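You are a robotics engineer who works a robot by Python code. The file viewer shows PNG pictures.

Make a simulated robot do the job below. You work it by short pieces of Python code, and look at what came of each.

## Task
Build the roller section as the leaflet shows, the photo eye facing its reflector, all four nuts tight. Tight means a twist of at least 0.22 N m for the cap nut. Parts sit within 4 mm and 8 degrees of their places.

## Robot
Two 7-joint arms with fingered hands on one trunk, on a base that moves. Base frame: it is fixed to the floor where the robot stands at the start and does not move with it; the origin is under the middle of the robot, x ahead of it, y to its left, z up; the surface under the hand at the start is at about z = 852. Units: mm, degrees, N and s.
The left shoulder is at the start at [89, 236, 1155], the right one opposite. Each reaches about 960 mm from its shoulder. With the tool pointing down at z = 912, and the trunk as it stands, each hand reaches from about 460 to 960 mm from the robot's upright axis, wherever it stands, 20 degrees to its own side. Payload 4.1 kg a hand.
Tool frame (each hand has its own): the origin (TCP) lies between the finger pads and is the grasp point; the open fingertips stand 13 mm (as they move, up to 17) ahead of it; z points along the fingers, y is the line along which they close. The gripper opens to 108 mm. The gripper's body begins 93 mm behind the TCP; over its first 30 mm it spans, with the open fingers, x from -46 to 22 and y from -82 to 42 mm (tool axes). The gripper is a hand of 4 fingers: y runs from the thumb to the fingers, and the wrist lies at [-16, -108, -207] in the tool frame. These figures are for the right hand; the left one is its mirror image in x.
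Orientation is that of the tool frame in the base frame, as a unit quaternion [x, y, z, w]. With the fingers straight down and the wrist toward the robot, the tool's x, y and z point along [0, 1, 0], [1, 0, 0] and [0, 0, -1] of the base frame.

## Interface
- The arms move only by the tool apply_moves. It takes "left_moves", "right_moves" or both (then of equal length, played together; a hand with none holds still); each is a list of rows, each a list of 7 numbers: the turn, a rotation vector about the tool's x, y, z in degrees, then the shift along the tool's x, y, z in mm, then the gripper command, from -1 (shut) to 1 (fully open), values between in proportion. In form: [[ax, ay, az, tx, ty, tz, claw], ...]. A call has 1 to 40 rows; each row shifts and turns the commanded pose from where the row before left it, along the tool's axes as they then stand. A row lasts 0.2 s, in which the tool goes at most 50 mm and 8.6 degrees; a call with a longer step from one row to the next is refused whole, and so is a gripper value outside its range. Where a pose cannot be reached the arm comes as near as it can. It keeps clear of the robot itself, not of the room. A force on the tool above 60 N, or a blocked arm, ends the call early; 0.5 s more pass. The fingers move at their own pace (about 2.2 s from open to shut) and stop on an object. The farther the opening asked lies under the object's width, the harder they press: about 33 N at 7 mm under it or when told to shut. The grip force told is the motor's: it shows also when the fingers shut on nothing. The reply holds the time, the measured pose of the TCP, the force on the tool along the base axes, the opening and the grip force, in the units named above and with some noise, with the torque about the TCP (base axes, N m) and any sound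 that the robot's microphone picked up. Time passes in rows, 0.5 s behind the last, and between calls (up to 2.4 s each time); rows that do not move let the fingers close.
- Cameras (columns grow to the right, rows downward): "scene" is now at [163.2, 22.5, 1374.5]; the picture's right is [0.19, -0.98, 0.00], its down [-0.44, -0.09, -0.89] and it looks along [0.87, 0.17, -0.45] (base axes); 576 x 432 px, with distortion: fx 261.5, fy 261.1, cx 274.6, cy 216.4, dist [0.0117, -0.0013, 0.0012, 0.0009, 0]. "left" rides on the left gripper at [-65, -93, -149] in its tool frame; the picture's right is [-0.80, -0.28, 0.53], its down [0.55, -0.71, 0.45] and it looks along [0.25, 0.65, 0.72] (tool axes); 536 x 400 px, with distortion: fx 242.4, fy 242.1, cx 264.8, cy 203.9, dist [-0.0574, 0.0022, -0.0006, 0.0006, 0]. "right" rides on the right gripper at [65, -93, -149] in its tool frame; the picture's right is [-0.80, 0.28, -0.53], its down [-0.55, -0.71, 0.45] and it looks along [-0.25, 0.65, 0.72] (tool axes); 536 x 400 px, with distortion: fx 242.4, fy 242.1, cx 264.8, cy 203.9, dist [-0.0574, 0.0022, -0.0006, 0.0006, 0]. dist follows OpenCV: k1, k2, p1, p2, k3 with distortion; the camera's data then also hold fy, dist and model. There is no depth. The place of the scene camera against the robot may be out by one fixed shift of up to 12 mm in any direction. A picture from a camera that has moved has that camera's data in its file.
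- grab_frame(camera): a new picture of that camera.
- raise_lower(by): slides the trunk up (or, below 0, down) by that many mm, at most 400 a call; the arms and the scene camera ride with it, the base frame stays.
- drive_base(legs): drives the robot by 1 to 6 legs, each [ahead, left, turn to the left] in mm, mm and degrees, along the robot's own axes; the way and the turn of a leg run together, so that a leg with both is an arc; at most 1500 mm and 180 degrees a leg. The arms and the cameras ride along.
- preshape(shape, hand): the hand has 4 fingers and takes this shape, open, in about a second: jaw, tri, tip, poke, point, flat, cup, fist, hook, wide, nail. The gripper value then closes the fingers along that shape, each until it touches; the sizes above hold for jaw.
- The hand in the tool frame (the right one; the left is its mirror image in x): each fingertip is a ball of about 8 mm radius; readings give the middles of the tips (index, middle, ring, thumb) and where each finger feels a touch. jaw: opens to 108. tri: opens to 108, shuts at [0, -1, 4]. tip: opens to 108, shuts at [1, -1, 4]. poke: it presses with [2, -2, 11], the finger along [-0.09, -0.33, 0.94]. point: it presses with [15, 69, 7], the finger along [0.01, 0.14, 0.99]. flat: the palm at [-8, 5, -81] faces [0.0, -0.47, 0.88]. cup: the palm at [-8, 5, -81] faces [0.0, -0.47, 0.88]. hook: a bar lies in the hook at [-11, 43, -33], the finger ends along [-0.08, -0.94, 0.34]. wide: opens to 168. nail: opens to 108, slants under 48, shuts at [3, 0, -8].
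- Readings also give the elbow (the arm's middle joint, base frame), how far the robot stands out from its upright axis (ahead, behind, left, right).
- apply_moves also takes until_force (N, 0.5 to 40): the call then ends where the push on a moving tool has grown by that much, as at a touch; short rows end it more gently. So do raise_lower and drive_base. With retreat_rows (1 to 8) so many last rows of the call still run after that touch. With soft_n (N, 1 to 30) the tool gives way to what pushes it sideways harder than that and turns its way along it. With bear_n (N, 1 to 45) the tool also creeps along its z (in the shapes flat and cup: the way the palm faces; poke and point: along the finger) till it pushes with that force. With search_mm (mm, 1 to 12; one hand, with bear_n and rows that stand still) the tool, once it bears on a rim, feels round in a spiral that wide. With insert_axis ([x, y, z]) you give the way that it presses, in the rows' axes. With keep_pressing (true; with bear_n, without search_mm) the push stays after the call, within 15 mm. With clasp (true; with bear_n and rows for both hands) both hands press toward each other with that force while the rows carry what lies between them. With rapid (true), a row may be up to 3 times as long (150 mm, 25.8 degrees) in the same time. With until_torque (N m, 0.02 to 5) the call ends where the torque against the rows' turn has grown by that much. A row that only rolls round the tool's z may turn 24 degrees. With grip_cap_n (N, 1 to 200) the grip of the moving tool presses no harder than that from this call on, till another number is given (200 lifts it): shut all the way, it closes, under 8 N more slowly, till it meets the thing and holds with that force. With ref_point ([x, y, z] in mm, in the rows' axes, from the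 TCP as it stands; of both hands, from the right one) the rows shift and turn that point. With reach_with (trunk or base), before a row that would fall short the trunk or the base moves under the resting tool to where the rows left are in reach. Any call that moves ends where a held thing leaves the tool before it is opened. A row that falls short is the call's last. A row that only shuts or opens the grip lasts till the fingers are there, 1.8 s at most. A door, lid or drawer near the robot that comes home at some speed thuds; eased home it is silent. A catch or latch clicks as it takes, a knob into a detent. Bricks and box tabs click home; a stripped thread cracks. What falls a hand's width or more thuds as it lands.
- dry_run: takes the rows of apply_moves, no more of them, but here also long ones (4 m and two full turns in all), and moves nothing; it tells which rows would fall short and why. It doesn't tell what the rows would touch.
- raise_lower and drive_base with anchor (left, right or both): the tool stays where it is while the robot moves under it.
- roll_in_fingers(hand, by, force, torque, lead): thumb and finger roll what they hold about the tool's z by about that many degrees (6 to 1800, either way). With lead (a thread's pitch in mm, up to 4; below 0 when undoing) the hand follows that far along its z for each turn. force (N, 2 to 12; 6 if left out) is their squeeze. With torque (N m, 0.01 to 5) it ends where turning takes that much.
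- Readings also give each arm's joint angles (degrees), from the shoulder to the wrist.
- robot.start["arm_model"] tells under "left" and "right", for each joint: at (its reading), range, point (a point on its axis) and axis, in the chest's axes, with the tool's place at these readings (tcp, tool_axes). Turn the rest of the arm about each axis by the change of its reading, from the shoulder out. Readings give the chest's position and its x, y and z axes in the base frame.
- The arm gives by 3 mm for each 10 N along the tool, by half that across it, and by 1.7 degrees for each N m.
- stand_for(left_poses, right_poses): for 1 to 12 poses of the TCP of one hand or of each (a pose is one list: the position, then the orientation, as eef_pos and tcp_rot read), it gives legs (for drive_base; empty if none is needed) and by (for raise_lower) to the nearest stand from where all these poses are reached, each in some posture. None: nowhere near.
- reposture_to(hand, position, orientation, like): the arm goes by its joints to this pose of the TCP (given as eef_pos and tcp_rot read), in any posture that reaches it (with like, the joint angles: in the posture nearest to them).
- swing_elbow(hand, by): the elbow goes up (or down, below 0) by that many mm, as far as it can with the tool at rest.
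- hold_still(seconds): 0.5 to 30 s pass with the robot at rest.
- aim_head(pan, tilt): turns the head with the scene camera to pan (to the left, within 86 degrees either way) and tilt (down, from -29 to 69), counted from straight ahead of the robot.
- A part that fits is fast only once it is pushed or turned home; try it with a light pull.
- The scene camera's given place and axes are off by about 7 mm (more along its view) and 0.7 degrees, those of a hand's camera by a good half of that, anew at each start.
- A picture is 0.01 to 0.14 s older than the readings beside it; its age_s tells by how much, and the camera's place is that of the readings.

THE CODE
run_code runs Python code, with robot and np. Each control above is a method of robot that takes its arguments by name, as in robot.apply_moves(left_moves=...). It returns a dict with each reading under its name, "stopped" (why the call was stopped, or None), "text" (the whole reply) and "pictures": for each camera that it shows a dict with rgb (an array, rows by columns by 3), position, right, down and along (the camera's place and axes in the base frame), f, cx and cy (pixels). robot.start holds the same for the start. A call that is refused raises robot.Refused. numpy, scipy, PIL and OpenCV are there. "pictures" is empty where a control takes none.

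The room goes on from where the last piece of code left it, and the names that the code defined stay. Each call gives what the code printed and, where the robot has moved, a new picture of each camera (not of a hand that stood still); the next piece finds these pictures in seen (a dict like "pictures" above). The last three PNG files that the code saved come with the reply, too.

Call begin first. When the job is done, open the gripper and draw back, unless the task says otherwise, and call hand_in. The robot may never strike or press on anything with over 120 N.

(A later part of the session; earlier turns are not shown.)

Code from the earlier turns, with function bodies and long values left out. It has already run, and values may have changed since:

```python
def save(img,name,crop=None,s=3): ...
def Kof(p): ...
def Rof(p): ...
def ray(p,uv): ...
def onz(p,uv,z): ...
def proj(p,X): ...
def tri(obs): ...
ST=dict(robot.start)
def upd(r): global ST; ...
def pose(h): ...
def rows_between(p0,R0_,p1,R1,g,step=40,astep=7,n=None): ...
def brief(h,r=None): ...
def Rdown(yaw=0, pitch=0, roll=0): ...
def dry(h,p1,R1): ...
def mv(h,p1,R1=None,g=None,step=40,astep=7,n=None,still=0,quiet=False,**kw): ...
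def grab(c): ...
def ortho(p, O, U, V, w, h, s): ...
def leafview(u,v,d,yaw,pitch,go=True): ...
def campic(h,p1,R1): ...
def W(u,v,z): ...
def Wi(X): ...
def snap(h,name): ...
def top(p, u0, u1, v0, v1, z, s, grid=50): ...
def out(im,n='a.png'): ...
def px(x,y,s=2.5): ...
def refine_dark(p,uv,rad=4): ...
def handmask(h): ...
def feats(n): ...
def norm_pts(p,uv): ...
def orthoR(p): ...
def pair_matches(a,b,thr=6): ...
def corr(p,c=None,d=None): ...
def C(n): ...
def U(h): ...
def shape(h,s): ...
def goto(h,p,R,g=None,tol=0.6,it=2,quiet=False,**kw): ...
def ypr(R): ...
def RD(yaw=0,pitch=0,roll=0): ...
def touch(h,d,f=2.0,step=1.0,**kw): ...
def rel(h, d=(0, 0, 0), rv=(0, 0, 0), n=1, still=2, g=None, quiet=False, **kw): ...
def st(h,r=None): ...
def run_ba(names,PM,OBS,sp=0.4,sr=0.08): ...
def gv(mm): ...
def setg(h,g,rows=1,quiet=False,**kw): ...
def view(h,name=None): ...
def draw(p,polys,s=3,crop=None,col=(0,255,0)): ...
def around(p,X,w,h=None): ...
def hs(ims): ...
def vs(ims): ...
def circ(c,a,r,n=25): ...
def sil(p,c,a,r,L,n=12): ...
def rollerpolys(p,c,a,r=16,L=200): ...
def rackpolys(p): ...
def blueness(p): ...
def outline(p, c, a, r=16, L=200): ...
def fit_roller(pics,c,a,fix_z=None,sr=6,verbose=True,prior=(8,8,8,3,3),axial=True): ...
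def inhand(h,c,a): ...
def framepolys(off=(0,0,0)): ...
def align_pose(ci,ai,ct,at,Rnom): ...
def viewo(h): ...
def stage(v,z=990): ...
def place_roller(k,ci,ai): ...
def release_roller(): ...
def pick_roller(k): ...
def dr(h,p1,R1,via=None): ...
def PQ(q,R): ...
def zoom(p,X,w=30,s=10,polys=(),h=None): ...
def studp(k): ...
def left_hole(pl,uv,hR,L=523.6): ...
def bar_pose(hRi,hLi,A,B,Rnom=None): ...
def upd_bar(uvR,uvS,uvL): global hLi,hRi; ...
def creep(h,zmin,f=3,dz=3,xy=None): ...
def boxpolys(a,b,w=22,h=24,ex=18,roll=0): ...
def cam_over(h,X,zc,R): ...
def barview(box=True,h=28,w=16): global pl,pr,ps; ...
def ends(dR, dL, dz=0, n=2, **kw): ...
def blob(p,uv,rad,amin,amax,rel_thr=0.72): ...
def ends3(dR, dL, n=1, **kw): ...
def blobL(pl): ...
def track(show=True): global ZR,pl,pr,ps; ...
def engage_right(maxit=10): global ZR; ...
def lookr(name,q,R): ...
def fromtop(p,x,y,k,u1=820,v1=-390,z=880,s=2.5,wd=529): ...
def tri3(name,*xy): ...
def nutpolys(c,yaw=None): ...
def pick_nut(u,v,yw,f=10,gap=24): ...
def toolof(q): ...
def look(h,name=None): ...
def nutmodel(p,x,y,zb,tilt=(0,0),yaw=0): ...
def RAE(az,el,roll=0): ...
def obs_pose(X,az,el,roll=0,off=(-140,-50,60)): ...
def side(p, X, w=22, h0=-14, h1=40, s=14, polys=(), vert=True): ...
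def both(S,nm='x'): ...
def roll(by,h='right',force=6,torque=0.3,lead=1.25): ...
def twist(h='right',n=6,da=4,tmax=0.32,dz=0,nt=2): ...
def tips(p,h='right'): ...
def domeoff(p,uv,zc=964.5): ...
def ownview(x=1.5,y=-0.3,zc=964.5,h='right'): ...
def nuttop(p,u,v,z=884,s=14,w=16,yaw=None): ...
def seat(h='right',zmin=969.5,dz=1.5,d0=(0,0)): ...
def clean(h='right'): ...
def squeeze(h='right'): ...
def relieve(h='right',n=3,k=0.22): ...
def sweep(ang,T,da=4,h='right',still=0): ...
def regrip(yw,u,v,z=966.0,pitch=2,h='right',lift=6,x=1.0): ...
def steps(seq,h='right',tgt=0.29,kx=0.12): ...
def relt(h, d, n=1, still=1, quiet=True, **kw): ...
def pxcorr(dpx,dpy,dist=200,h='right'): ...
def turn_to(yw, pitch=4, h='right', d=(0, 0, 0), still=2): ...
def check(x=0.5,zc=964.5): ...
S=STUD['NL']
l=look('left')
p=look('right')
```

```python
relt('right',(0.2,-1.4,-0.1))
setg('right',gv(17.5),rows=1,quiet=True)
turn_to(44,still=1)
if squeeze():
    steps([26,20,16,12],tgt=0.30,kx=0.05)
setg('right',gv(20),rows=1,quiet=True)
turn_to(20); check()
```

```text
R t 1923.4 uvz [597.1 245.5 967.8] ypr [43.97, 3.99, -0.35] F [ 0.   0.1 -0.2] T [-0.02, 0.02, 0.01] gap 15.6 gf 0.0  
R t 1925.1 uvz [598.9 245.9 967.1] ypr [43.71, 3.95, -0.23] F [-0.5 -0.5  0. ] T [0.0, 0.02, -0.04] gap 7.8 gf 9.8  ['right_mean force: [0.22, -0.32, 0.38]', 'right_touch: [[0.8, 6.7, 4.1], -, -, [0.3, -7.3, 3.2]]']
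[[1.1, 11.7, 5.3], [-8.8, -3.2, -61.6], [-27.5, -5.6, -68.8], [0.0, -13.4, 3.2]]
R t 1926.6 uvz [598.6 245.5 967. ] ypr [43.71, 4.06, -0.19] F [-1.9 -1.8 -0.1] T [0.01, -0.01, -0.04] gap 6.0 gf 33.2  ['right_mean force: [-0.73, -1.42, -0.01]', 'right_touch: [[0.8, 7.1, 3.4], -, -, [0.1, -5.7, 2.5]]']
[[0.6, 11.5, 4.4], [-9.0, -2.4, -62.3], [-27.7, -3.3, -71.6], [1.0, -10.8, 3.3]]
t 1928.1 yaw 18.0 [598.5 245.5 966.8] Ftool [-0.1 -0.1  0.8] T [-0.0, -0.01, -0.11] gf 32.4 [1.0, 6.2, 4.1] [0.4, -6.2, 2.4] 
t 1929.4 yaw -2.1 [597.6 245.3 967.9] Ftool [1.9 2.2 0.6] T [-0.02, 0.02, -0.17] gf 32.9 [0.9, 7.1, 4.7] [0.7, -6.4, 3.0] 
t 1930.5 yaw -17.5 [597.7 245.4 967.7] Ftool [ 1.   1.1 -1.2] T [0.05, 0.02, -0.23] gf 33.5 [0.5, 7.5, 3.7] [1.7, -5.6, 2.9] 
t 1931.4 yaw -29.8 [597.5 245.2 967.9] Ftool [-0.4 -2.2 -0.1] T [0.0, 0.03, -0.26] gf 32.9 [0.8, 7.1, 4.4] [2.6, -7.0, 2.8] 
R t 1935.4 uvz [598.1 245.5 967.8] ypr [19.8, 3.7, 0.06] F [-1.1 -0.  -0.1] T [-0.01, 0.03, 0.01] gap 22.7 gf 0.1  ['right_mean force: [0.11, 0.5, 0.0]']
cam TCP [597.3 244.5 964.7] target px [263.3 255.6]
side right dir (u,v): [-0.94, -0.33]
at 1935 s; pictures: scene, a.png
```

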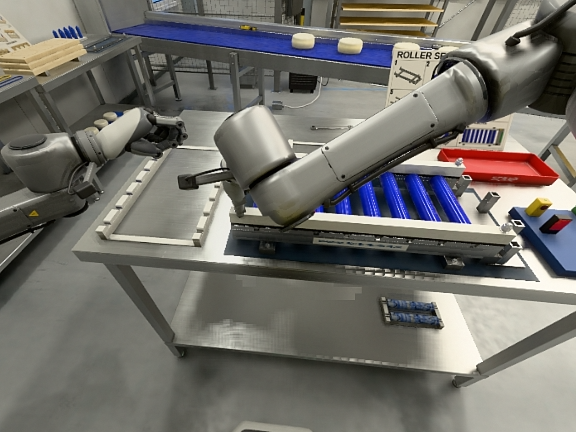

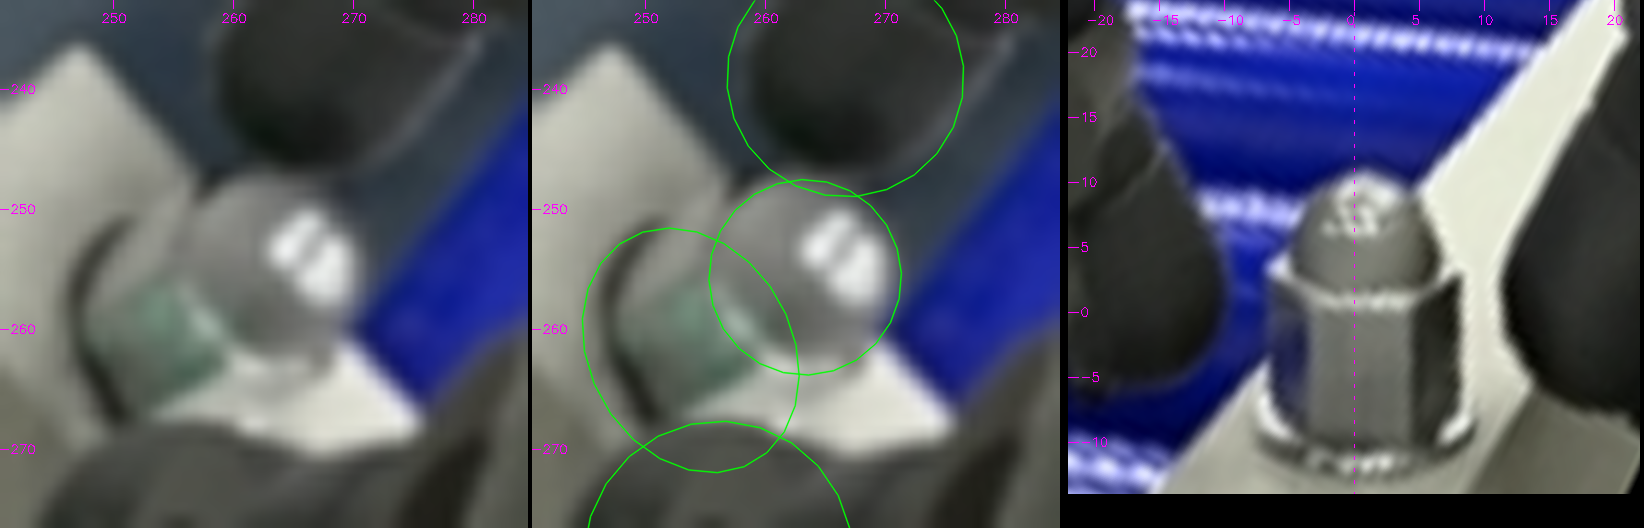

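```python
relt('right',(0.2,0.2,0.2))
setg('right',gv(17.5),rows=1,quiet=True)
turn_to(54,still=1)
if squeeze():
    steps([24,10,8,8],tgt=0.31,kx=0.05)
setg('right',gv(20),rows=1,quiet=True)
turn_to(20); check()
```

```text
R t 1938.5 uvz [599.2 246.7 968. ] ypr [43.72, 3.41, -0.41] F [0.4 0.2 0. ] T [0.01, -0.0, -0.04] gap 15.8 gf 0.0 STOP stopped in row 6 (right hand): the held thing left the tool; the commanded pose is now the measured one 
R t 1940.2 uvz [599.7 246.4 967.6] ypr [43.72, 3.41, -0.41] F [2.2 0.8 0.5] T [0.02, 0.04, -0.04] gap 7.7 gf 10.3  ['right_mean force: [0.95, 0.31, 0.21]', 'right_touch: [[0.8, 7.3, 3.5], -, -, [0.9, -5.4, 3.1]]']
[[0.8, 10.9, 5.7], [-8.9, -3.0, -60.7], [-28.0, -5.7, -69.0], [-0.3, -11.2, 2.9]]
R t 1941.7 uvz [598.7 245.1 966.5] ypr [43.72, 3.41, -0.41] F [ 0.4 -1.3  0.3] T [0.02, -0.01, -0.01] gap 5.3 gf 33.6  ['right_mean force: [0.71, -0.86, -0.14]', 'right_touch: [[0.8, 7.5, 3.9], -, -, [1.1, -5.1, 3.0]]']
[[0.9, 11.1, 4.1], [-8.3, -2.5, -63.3], [-26.0, -4.9, -71.0], [0.5, -10.9, 2.5]]
t 1943.0 yaw 20.3 [597.3 244.4 967.6] Ftool [-0.4  1.7  1.2] T [-0.03, 0.03, -0.24] gf 32.9 [0.3, 8.2, 3.8] [2.0, -5.4, 2.9] 
t 1943.9 yaw 10.3 [593.3 253.9 968.6] Ftool [17.8 -1.8  1.1] T [0.01, 0.15, -0.04] gf 32.4 [0.3, 8.2, 3.8] [2.0, -5.4, 2.9] 
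R t 1947.5 uvz [598.2 244.4 968.1] ypr [19.26, 4.27, -0.64] F [-0.3  0.2  0.5] T [0.02, -0.01, 0.02] gap 20.3 gf 0.0  ['right_mean force: [0.1, 0.49, 0.28]']
cam TCP [596.1 245.7 966.7] target px [261.9 256.5]
side right dir (u,v): [-0.95, -0.33]
at 1948 s; pictures: scene, a.png
```

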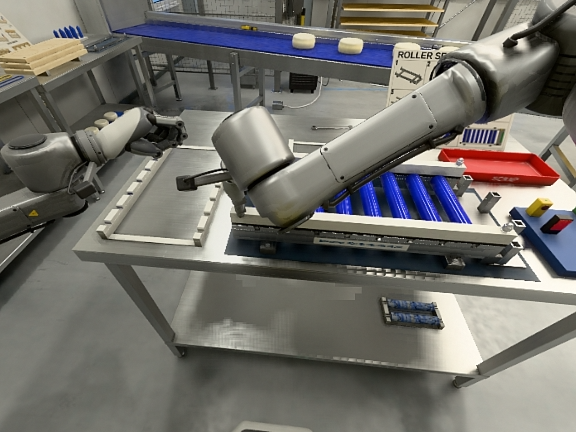

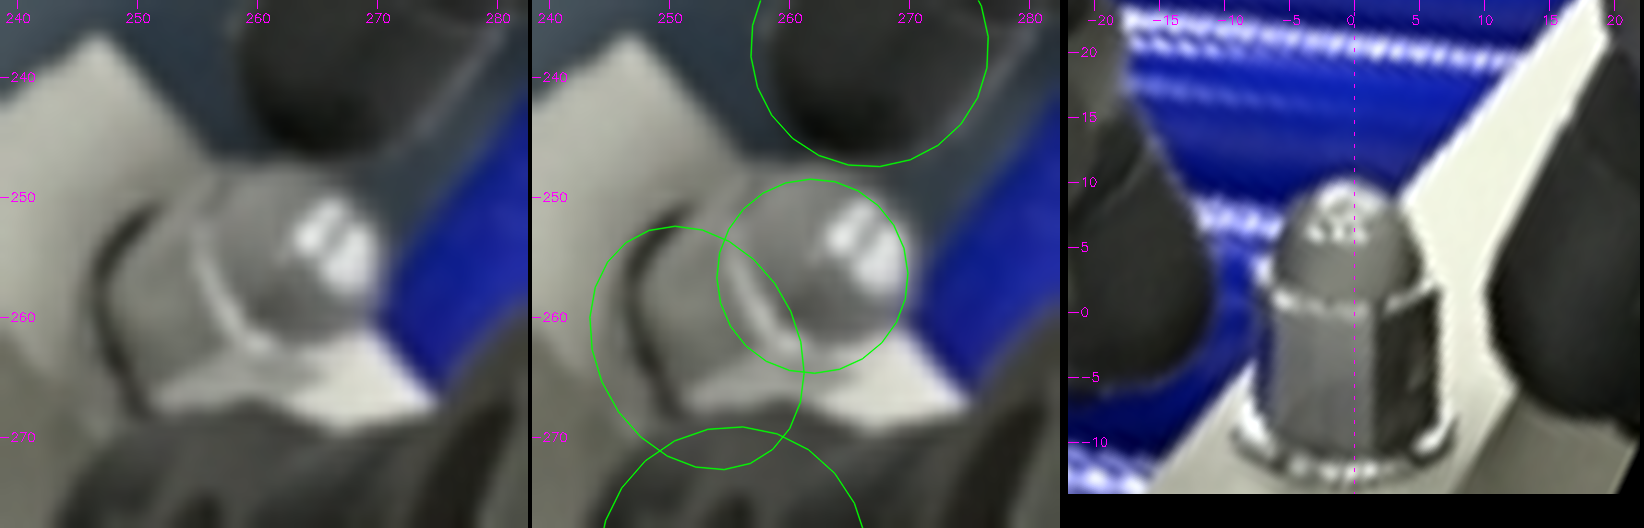

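```python
relt('right',(0.0,0.6,-0.2))
turn_to(45,still=1)
setg('right',gv(18.5),rows=1,quiet=True)
p,im0=ownview(x=0.5,y=-0.5)
if abs(ypr(pose('right')[1])[0]-45)<2 and squeeze():
    steps([26,7,6],tgt=0.29,kx=0.05)
setg('right',gv(20),rows=1,quiet=True)
turn_to(20); check()
```

```text
R t 1949.4 uvz [598.4 245.5 967.2] ypr [45.27, 4.13, -0.1] F [ 0.   0.  -0.4] T [-0.0, -0.02, 0.0] gap 20.3 gf 0.1  
cam TCP [597.7 245.4 966.8] target px [261.8 256.5]
R t 1951.5 uvz [598.1 245.5 966.8] ypr [45.04, 4.02, 0.23] F [-1.1 -1.5 -0.4] T [-0.02, 0.0, -0.02] gap 10.4 gf 10.0  ['right_mean force: [-0.21, -0.7, 0.15]', 'right_touch: [[1.7, 6.5, 4.4], -, -, [-0.4, -7.2, 3.0]]']
[[0.8, 11.9, 3.9], [-8.6, -4.2, -59.6], [-27.7, -6.2, -68.2], [0.0, -13.4, 3.3]]
R t 1953.5 uvz [589.9 252.3 970.5] ypr [45.85, 4.18, 0.85] F [-5.5  1.7  0.4] T [0.02, 0.01, 0.0] gap 0.0 gf 32.6 STOP stopped in row 5 (right hand): the held thing left the tool; the commanded pose is now the measured one ['right_mean force: [-13.33, 5.26, 1.78]']
[[2.7, -1.4, 1.9], [-8.4, -3.2, -56.6], [-27.7, -6.8, -65.1], [1.1, -7.3, 4.1]]
not clean at 33 N
R t 1957.2 uvz [592.2 251.3 968.7] ypr [19.75, 4.33, -0.09] F [ 0.7  0.1 -0.2] T [0.01, -0.0, 0.03] gap 18.0 gf 0.1  ['right_mean force: [0.01, -0.71, 0.21]']
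cam TCP [589.4 251.4 969.5] target px [259.8 257.8]
side right dir (u,v): [-0.95, -0.33]
at 1957 s; pictures: scene, right, a.png
```

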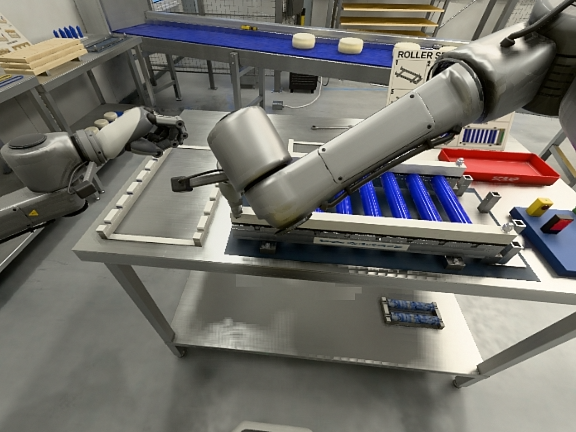

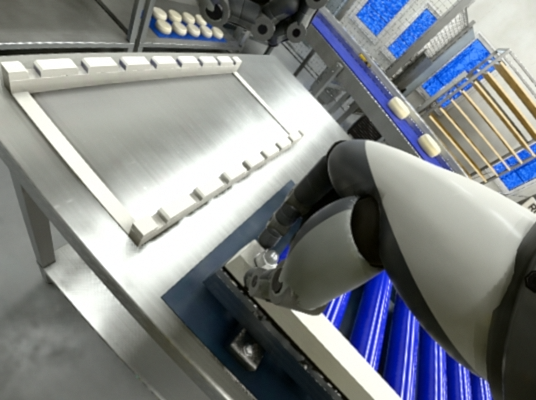

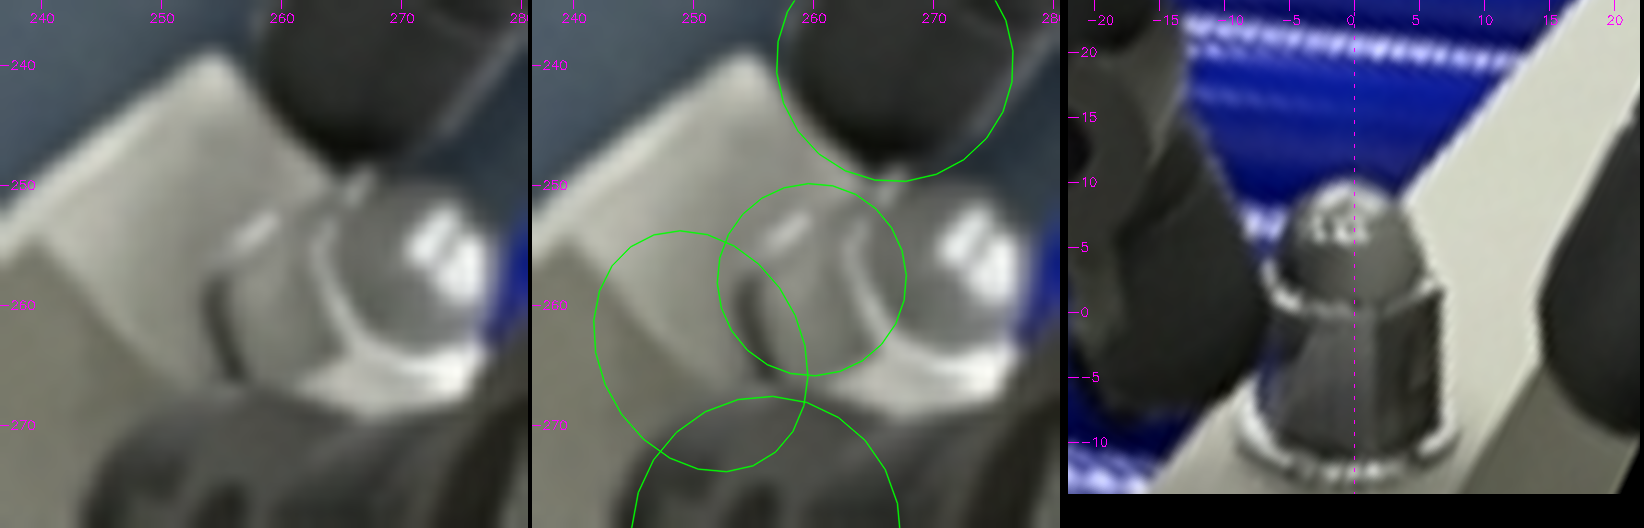

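```python
setg('right',gv(23),rows=1,quiet=True)
rel('right',(0,0,6),n=2,still=0,quiet=True)
p,im=regrip(42,599.2,245.2,z=967.0,x=1.3,pitch=4)
setg('right',gv(19),rows=1,quiet=True)
check(x=1.3)
```

```text
R t 1961.7 uvz [599.8 245.  967.1] ypr [41.38, 4.35, 0.12] F [ 0.1 -0.4  1.8] T [-0.04, 0.06, -0.06] gap 21.2 gf 0.2  ['right_mean force: [-0.18, 0.14, 1.66]', 'right_touch: [-, -, -, [-4.4, -22.0, 12.2]]']
cam TCP [599.  245.4 964.3] target px [262.7 254.8]
cam TCP [599.1 244.9 963.9] target px [263.  254.6]
side right dir (u,v): [-0.95, -0.33]
at 1962 s; pictures: scene, right, a.png
```

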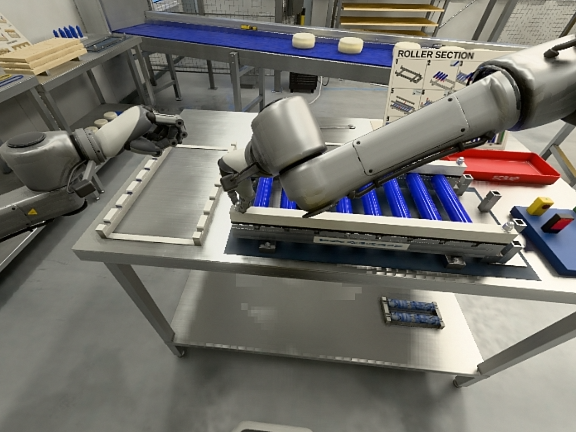

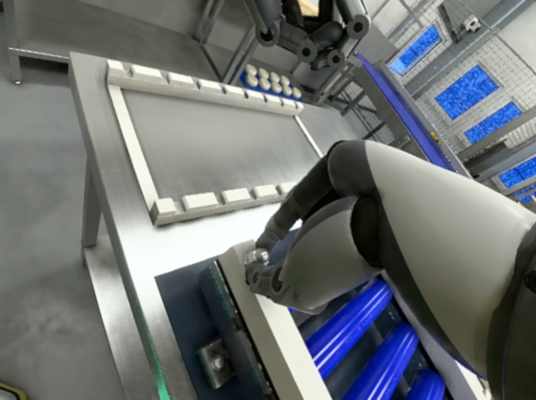

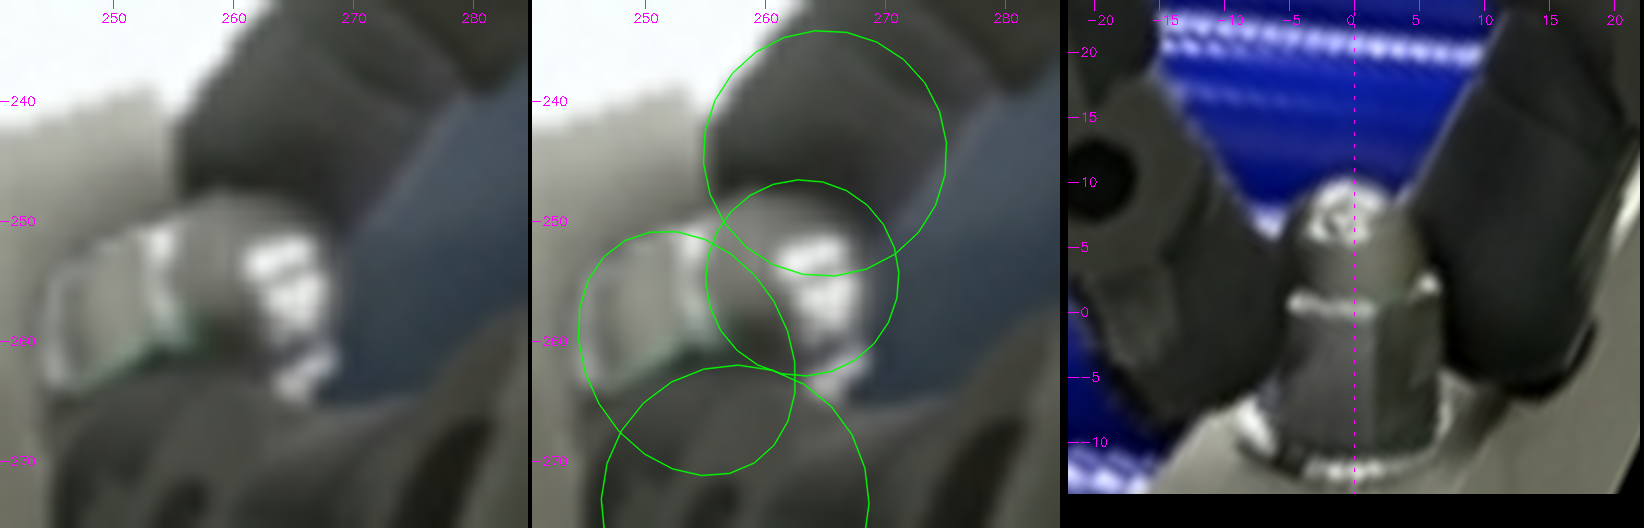

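```python
setg('right',gv(21),rows=1,quiet=True)
relt('right',(0.6,0.0,0.7),still=2)
p,im0=ownview(x=1.3,y=-0.5)
if squeeze():
    steps([24,7,6],tgt=0.29,kx=0.05)
setg('right',gv(21),rows=1,quiet=True)
turn_to(20)
l=look('left')
out(hs([im0,side(l,S,h1=24,s=13)]),'a.png')
```

```text
cam TCP [600.2 245.5 966. ] target px [261.5 255.6]
R t 1965.9 uvz [599.6 246.2 967.3] ypr [41.38, 4.35, 0.12] F [ 0.3 -1.2  1.5] T [-0.04, 0.05, -0.03] gap 5.6 gf 9.9  ['right_mean force: [0.21, -0.16, 1.81]', 'right_touch: [[1.8, 3.5, 5.1], -, -, [-1.6, -10.2, 4.9]]']
[[1.8, 9.4, 4.8], [-8.6, -4.0, -61.1], [-26.4, -6.5, -68.9], [-0.2, -15.2, 2.9]]
not clean at 10 N
R t 1968.9 uvz [601.  245.8 966.6] ypr [20.06, 3.95, 0.07] F [-0.9 -0.4 -0.1] T [-0.02, 0.0, -0.02] gap 21.4 gf 0.0  ['right_mean force: [-0.02, -0.39, 0.0]']
side right dir (u,v): [-0.95, -0.33]
at 1969 s; pictures: scene, right, a.png
```

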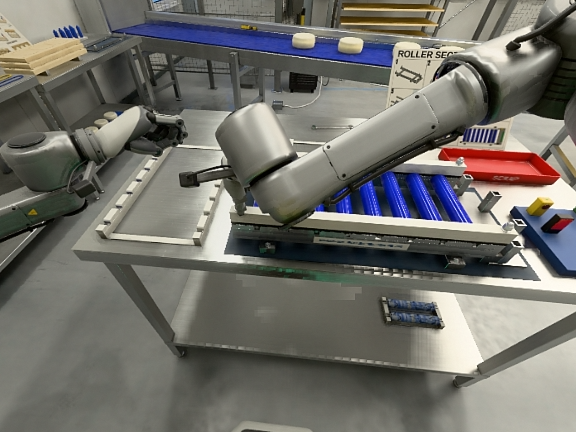

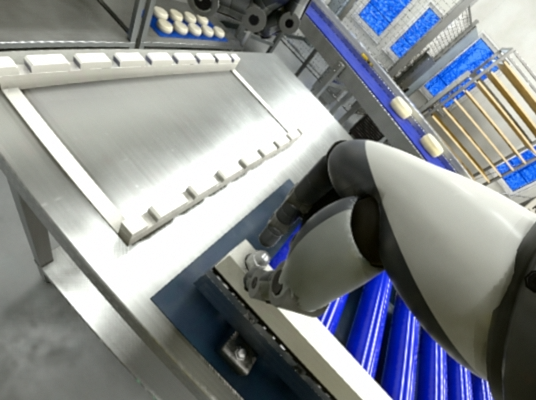

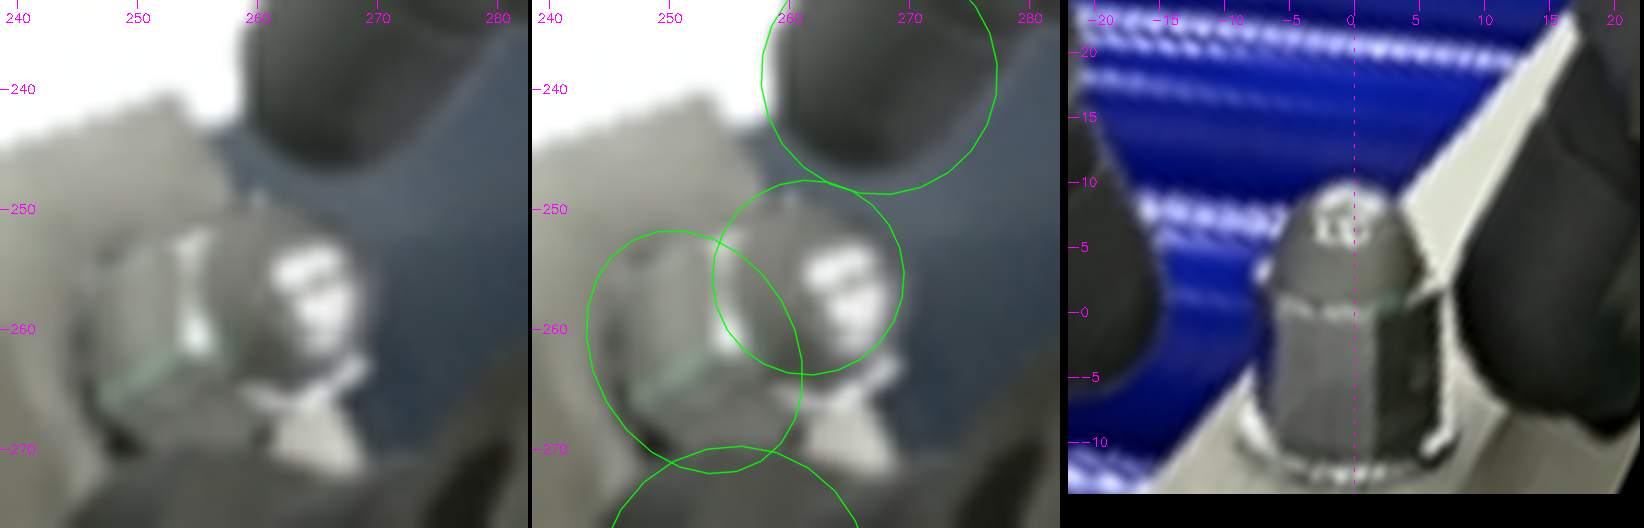

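```python
relt('right',(0.0,-2.6,0.4),still=1)
turn_to(42,still=2)
p,im0=ownview(x=1.3,y=-0.5)
if abs(ypr(pose('right')[1])[0]-42)<2 and squeeze():
    steps([24,7,6],tgt=0.29,kx=0.05)
setg('right',gv(21),rows=1,quiet=True)
turn_to(20)
l=look('left')
out(hs([im0,side(l,S,h1=24,s=13)]),'a.png')
```

```text
R t 1970.8 uvz [598.6 245.4 967.3] ypr [41.75, 3.92, -0.05] F [-0.7  0.9  0.3] T [-0.02, -0.04, 0.02] gap 21.4 gf 0.1  ['right_mean force: [0.18, 0.12, 0.0]']
cam TCP [597.7 245.  966.9] target px [260.9 256. ]
R t 1972.7 uvz [599.2 245.  967.9] ypr [41.54, 3.85, -0.19] F [ 2.3  0.6 -0.5] T [0.03, -0.03, -0.03] gap 6.4 gf 10.3  ['right_mean force: [1.27, 0.4, 0.07]', 'right_touch: [[1.7, 6.8, 4.5], -, -, [0.0, -6.5, 2.8]]']
[[1.7, 11.2, 4.8], [-9.3, -3.6, -61.4], [-27.4, -6.3, -68.9], [0.0, -12.6, 2.8]]
R t 1974.2 uvz [598.  245.8 967.6] ypr [41.64, 4.06, -0.12] F [ 0.4 -2.5 -0.9] T [0.03, -0.03, -0.05] gap 4.2 gf 33.3  ['right_mean force: [1.13, -1.29, -0.06]', 'right_touch: [[1.3, 6.8, 5.1], -, -, [-0.1, -6.0, 3.0]]']
[[0.5, 11.2, 4.3], [-8.4, -3.1, -62.8], [-27.7, -3.4, -70.4], [0.9, -10.9, 1.9]]
t 1975.5 yaw 18.3 [598.9 243.9 967.5] Ftool [ 1.2  1.  -0.8] T [-0.0, 0.05, -0.26] gf 32.7 [1.3, 7.4, 3.8] [2.5, -6.6, 3.5] 
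t 1976.4 yaw 11.5 [598.9 244.2 967.5] Ftool [-1.9 -1.1 -0.2] T [0.05, 0.02, -0.3] gf 33.0 [0.5, 7.2, 4.0] [1.8, -6.5, 3.6] 
R t 1978.9 uvz [599.1 244.9 967.8] ypr [19.97, 3.56, -0.16] F [-0.2  0.   0.1] T [-0.0, 0.05, -0.01] gap 23.7 gf 0.2  ['right_mean force: [0.49, -0.22, 0.07]']
side right dir (u,v): [-0.95, -0.33]
at 1979 s; pictures: scene, a.png
```

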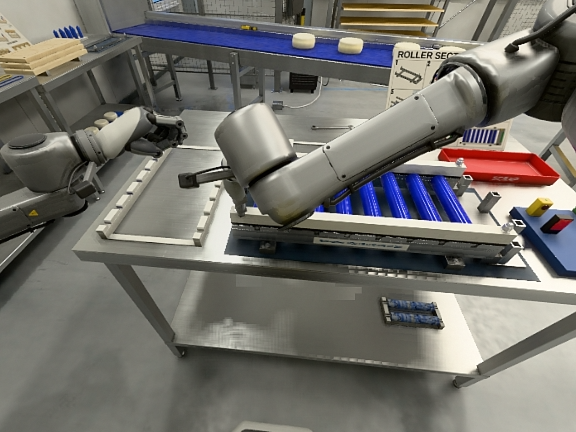

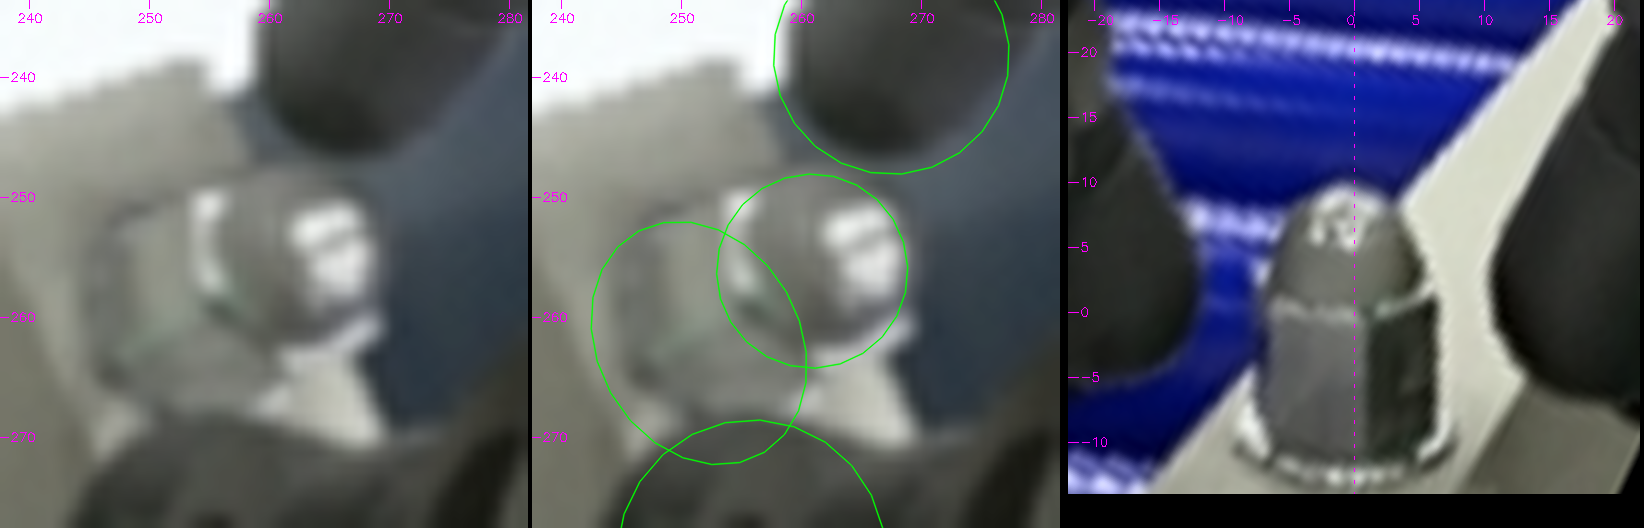

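```python
rel('right',(0,0,70),n=6,still=0,quiet=True)
mv('right',W(660,-100,1060),RD(45),step=35,astep=5,quiet=True); print(Wi(ST['right_elbow']),ST['right_joint angles'])
rel('left',(0,0,90),n=4,still=0,quiet=True)
r=upd(robot.swing_elbow(hand='right',by=-120)); print(Wi(ST['right_elbow']),ST['right_joint angles'])
r=upd(robot.drive_base(legs=[[20,-330,0]])); print(r['stopped'],Wi([*ST['robot x, y, heading'][:2],0]),ST['robot x, y, heading'],U('left'),U('right'))
r=upd(robot.aim_head(pan=-15,tilt=45))
dr('right',W(697,-582,897),RD(90),via=W(697,-582,1030))
dr('right',W(712,-360,940),RD(90),via=W(712,-360,1030))
```

```text
[ 336.  -418.8 1304.1] [103.0, 85.3, -92.8, 126.2, 96.8, -43.8, 19.0]
[ 364.2 -431.8 1187.1] [63.5, 77.5, -43.6, 125.9, 88.5, -65.3, 20.6]
None [  99.3 -190.6    0. ] [127.0, -173.4, 9.1] [ 712.9   54.7 1125.1] [ 685.2 -416.4 1057.1]
right [ 697. -582.  897.] every row is in reach
right [ 712. -360.  940.] every row is in reach
at 1990 s; pictures: scene, right, left
```

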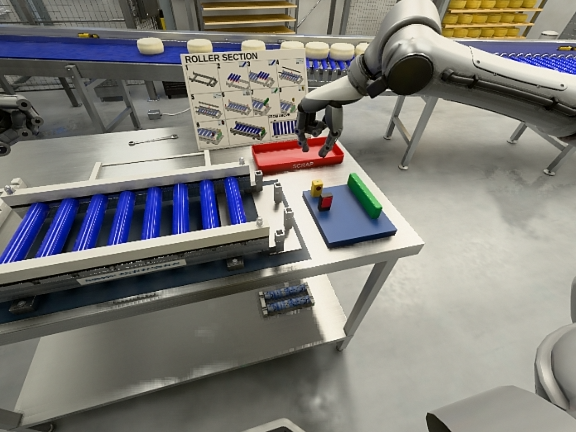

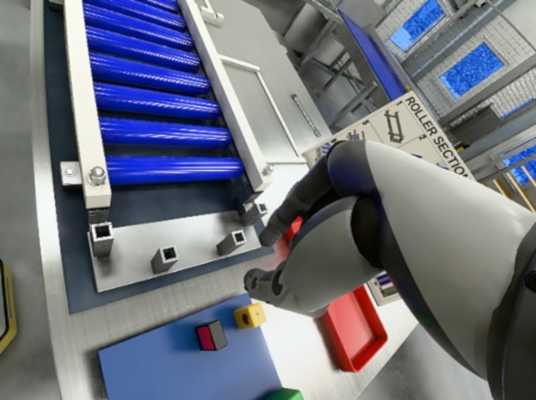

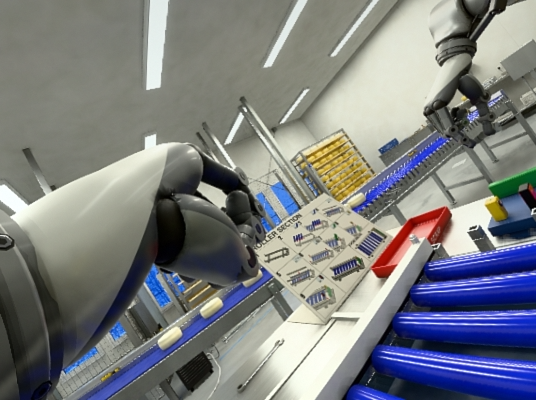

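```python
shape('right','jaw')
R=RD(90)
mv('right',W(760,-540,1010),R,step=25,astep=5,still=3,quiet=True); pa=look('right','g1')
mv('right',W(770,-600,1000),R,step=20,still=3,quiet=True); pb=look('right','g2')
out(hs([top(pa,600,800,-620,-540,912,4.5,grid=10),top(pb,600,800,-620,-540,912,4.5,grid=10),top(pa,660,780,-500,-435,918,7.5,grid=10)]),'a.png')
```

```text
[[7.5, 56.6, 5.6], [-10.9, 53.5, 5.3], [-28.4, 55.1, 1.0], [-6.8, -59.9, 1.8]] 101.7
at 1996 s; pictures: scene, right, a.png
```

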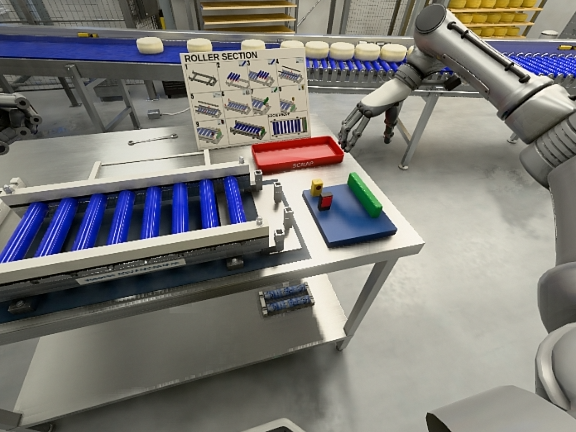

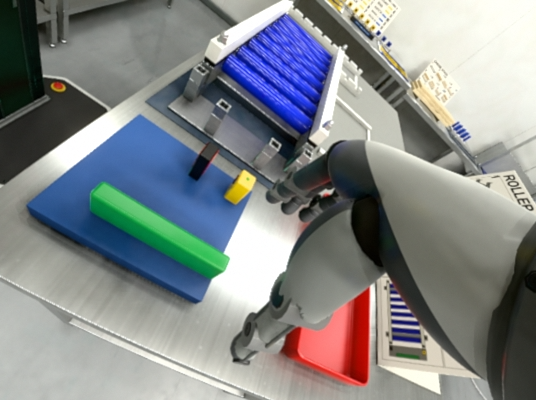

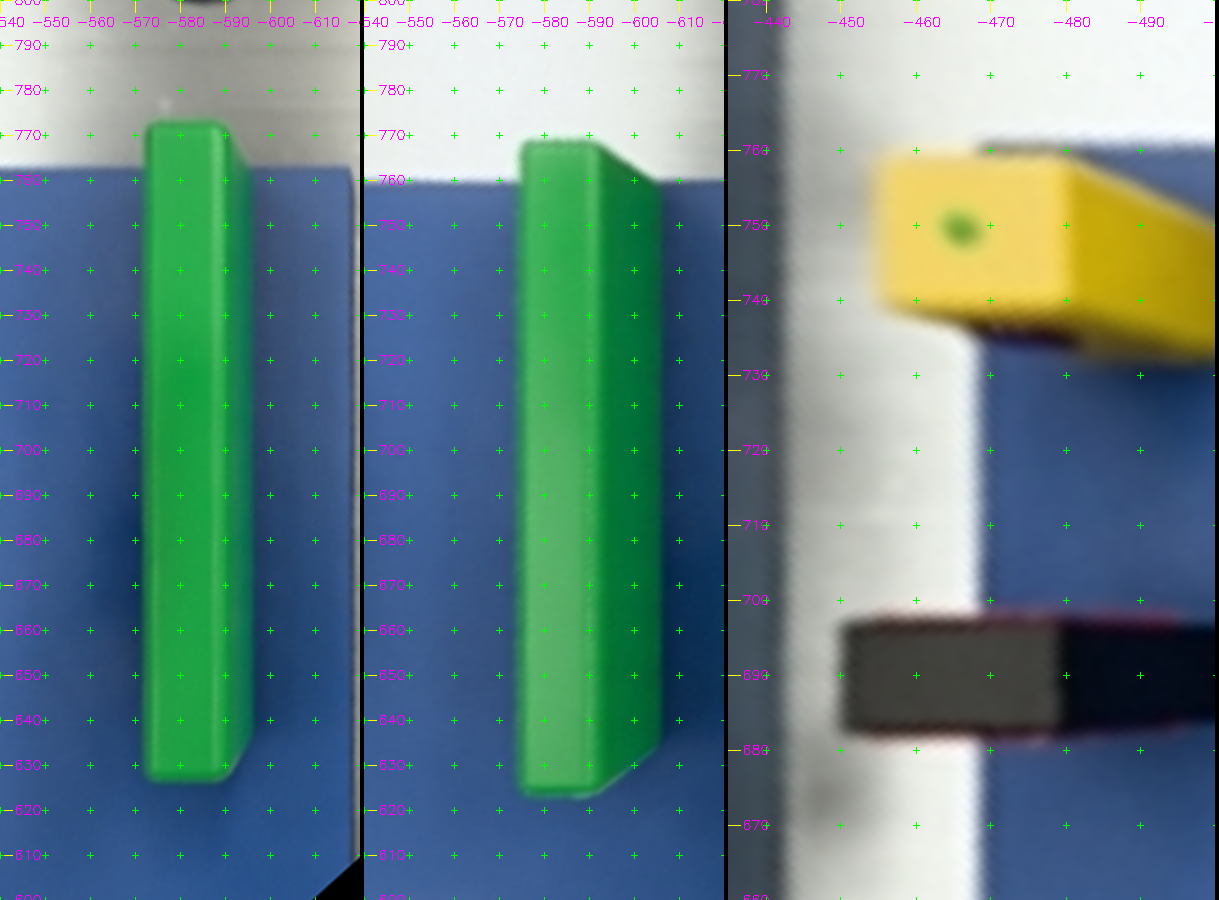

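```python
setg('right',gv(46),rows=2,quiet=True)
mv('right',W(696,-582,980),R,step=20,still=2,quiet=True)
r=mv('right',W(696,-582,935),R,step=8,still=2,quiet=True); st('right',r); print(ST['right_fingertips'])
p=look('right','g3')
print(Wi(p['t']))
def tipsall(p,h='right'):
    Ps=[]
    for k in range(4):
        c=p['t']+p['Rt'].apply(ST[h+'_fingertips'][k]); Ps.append(c)
    return Ps
out(hs([top(p,600,800,-630,-530,912,4.5,grid=10)]),'a.png')
```

```text
R t 2001.2 uvz [ 695.5 -582.1  934.6] ypr [90.13, -0.25, -0.21] F [-1.   0.7 -0.4] T [0.01, -0.01, 0.04] gap 46.8 gf 0.0  ['right_mean force: [-0.2, -0.43, 0.12]']
[[9.0, 29.9, 3.3], [-9.4, 31.8, 3.8], [-26.6, 32.6, 1.0], [-3.3, -30.8, 2.4]]
[ 694.5 -583.4  932.8]
at 2001 s; pictures: scene, right, a.png
```

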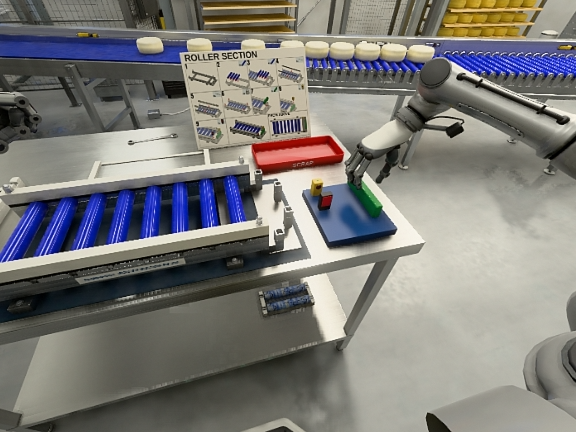

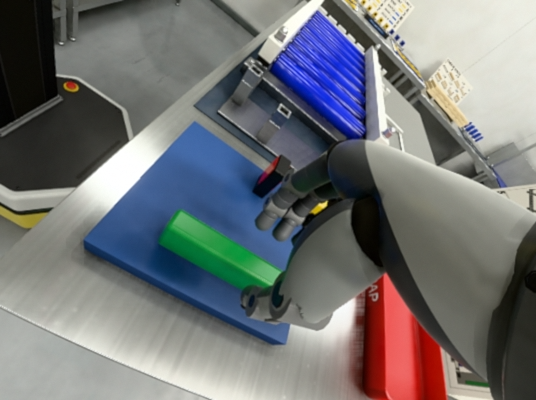

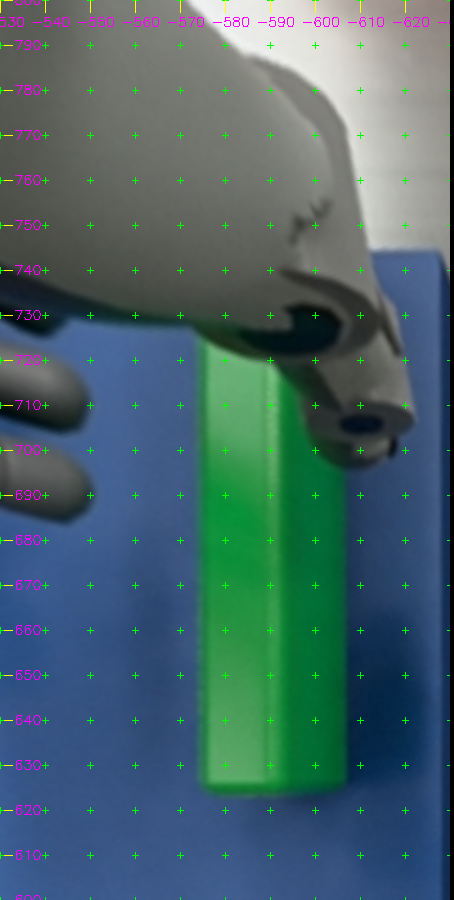

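```python
r=rel('right',(0,0,-35),n=9,still=1,until_force=3)
r=setg('right',-1,rows=4,grip_cap_n=8)
r=setg('right',-1,rows=4,grip_cap_n=24)
```

```text
R t 2003.7 uvz [ 694.3 -583.5  898.8] ypr [90.13, -0.25, -0.21] F [0.  0.8 0.1] T [-0.0, -0.03, 0.0] gap 46.8 gf 0.0  
R t 2006.6 uvz [ 694.4 -582.7  899.5] ypr [90.13, -0.13, -0.22] F [-0.2  2.   0.3] T [0.03, 0.01, -0.01] gap 16.2 gf 8.1  ['right_mean force: [0.0, 0.91, 0.24]', 'right_touch: [[7.5, 9.1, 5.0], [-9.5, 9.1, 4.5], [-27.0, 8.3, -0.7], [0.0, -10.5, 2.2]]']
[[7.6, 13.9, 5.6], [-9.1, 15.3, 3.9], [-26.4, 14.7, -0.2], [0.1, -17.7, 2.5]]
R t 2007.9 uvz [ 694.4 -582.8  899.2] ypr [90.25, -0.13, -0.22] F [-0.2  3.1 -0.4] T [0.03, 0.03, 0.08] gap 14.2 gf 23.6  ['right_mean force: [-0.07, 2.13, -0.11]', 'right_touch: [[8.3, 9.3, 4.8], [-9.2, 8.2, 4.1], [-27.7, 9.3, 0.4], [0.1, -11.2, 2.0]]']
[[8.0, 13.6, 4.0], [-9.1, 14.0, 3.8], [-26.8, 13.6, -0.1], [-0.1, -16.3, 2.6]]
at 2008 s; pictures: scene, right
```

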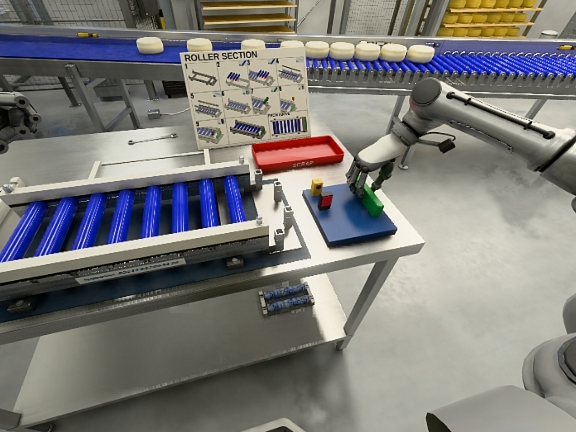

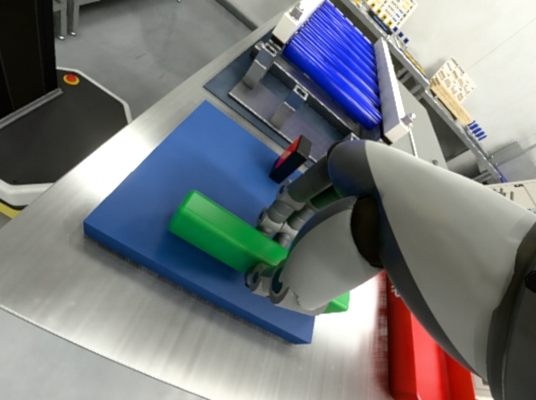

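```python
rel('right',(0,0.8,0),n=1,still=2)
for i in range(4):
    r=rel('right',(0,0,7),n=3,still=2,until_force=8)
    if r['stopped']: break
p=look('right'); s=view('scene')
out(hs([zoom(s,W(697,-582,890),50,7),zoom(p,W(647,-582,885),50,7)]),'a.png')
```

```text
R t 2009.0 uvz [ 694.5 -582.5  899.2] ypr [90.25, -0.25, -0.21] F [-0.8  0.4  0.2] T [0.01, 0.01, 0.04] gap 14.2 gf 24.1  ['right_mean force: [-0.16, 0.88, -0.07]', 'right_touch: [[7.7, 8.7, 3.4], [-8.6, 9.5, 4.0], [-28.2, 9.0, 0.9], [-0.5, -11.3, 2.0]]']
R t 2010.5 uvz [ 694.5 -582.4  905.5] ypr [90.13, -0.12, -0.11] F [ 0.2  0.6 -0.8] T [0.03, 0.01, 0.04] gap 14.1 gf 24.1  ['right_mean force: [-0.26, 0.36, -1.36]', 'right_touch: [[7.8, 9.0, 5.3], [-9.4, 9.5, 3.9], [-28.2, 8.9, 0.2], [0.9, -11.8, 2.0]]']
R t 2012.0 uvz [ 694.8 -582.4  913.3] ypr [90.13, -0.25, -0.21] F [ 0.1 -0.1 -1.5] T [0.01, 0.02, -0.03] gap 14.1 gf 23.7  ['right_mean force: [-0.14, -0.26, -1.61]', 'right_touch: [[8.1, 8.7, 4.0], [-8.2, 8.8, 3.9], [-28.2, 8.4, 0.5], [-0.3, -10.8, 1.4]]']
R t 2013.5 uvz [ 695.3 -580.4  920.1] ypr [90.13, -0.25, -0.21] F [ 0.9 -0.  -1. ] T [-0.01, 0.04, -0.01] gap 14.0 gf 23.6  ['right_mean force: [0.17, -0.22, -1.21]', 'right_touch: [[8.6, 9.1, 3.9], [-9.5, 9.1, 4.0], [-28.3, 8.0, 0.2], [-0.2, -10.7, 2.1]]']
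R t 2015.0 uvz [ 693.5 -583.4  926.4] ypr [90.13, -0.25, -0.21] F [ 0.4  0.7 -1.8] T [0.02, 0.02, 0.02] gap 14.0 gf 23.7  ['right_mean force: [-0.05, 0.03, -1.67]', 'right_touch: [[8.0, 9.6, 4.3], [-9.7, 9.1, 4.9], [-27.8, 8.0, -0.3], [0.2, -10.9, 1.8]]']
at 2015 s; pictures: scene, right, a.png
```

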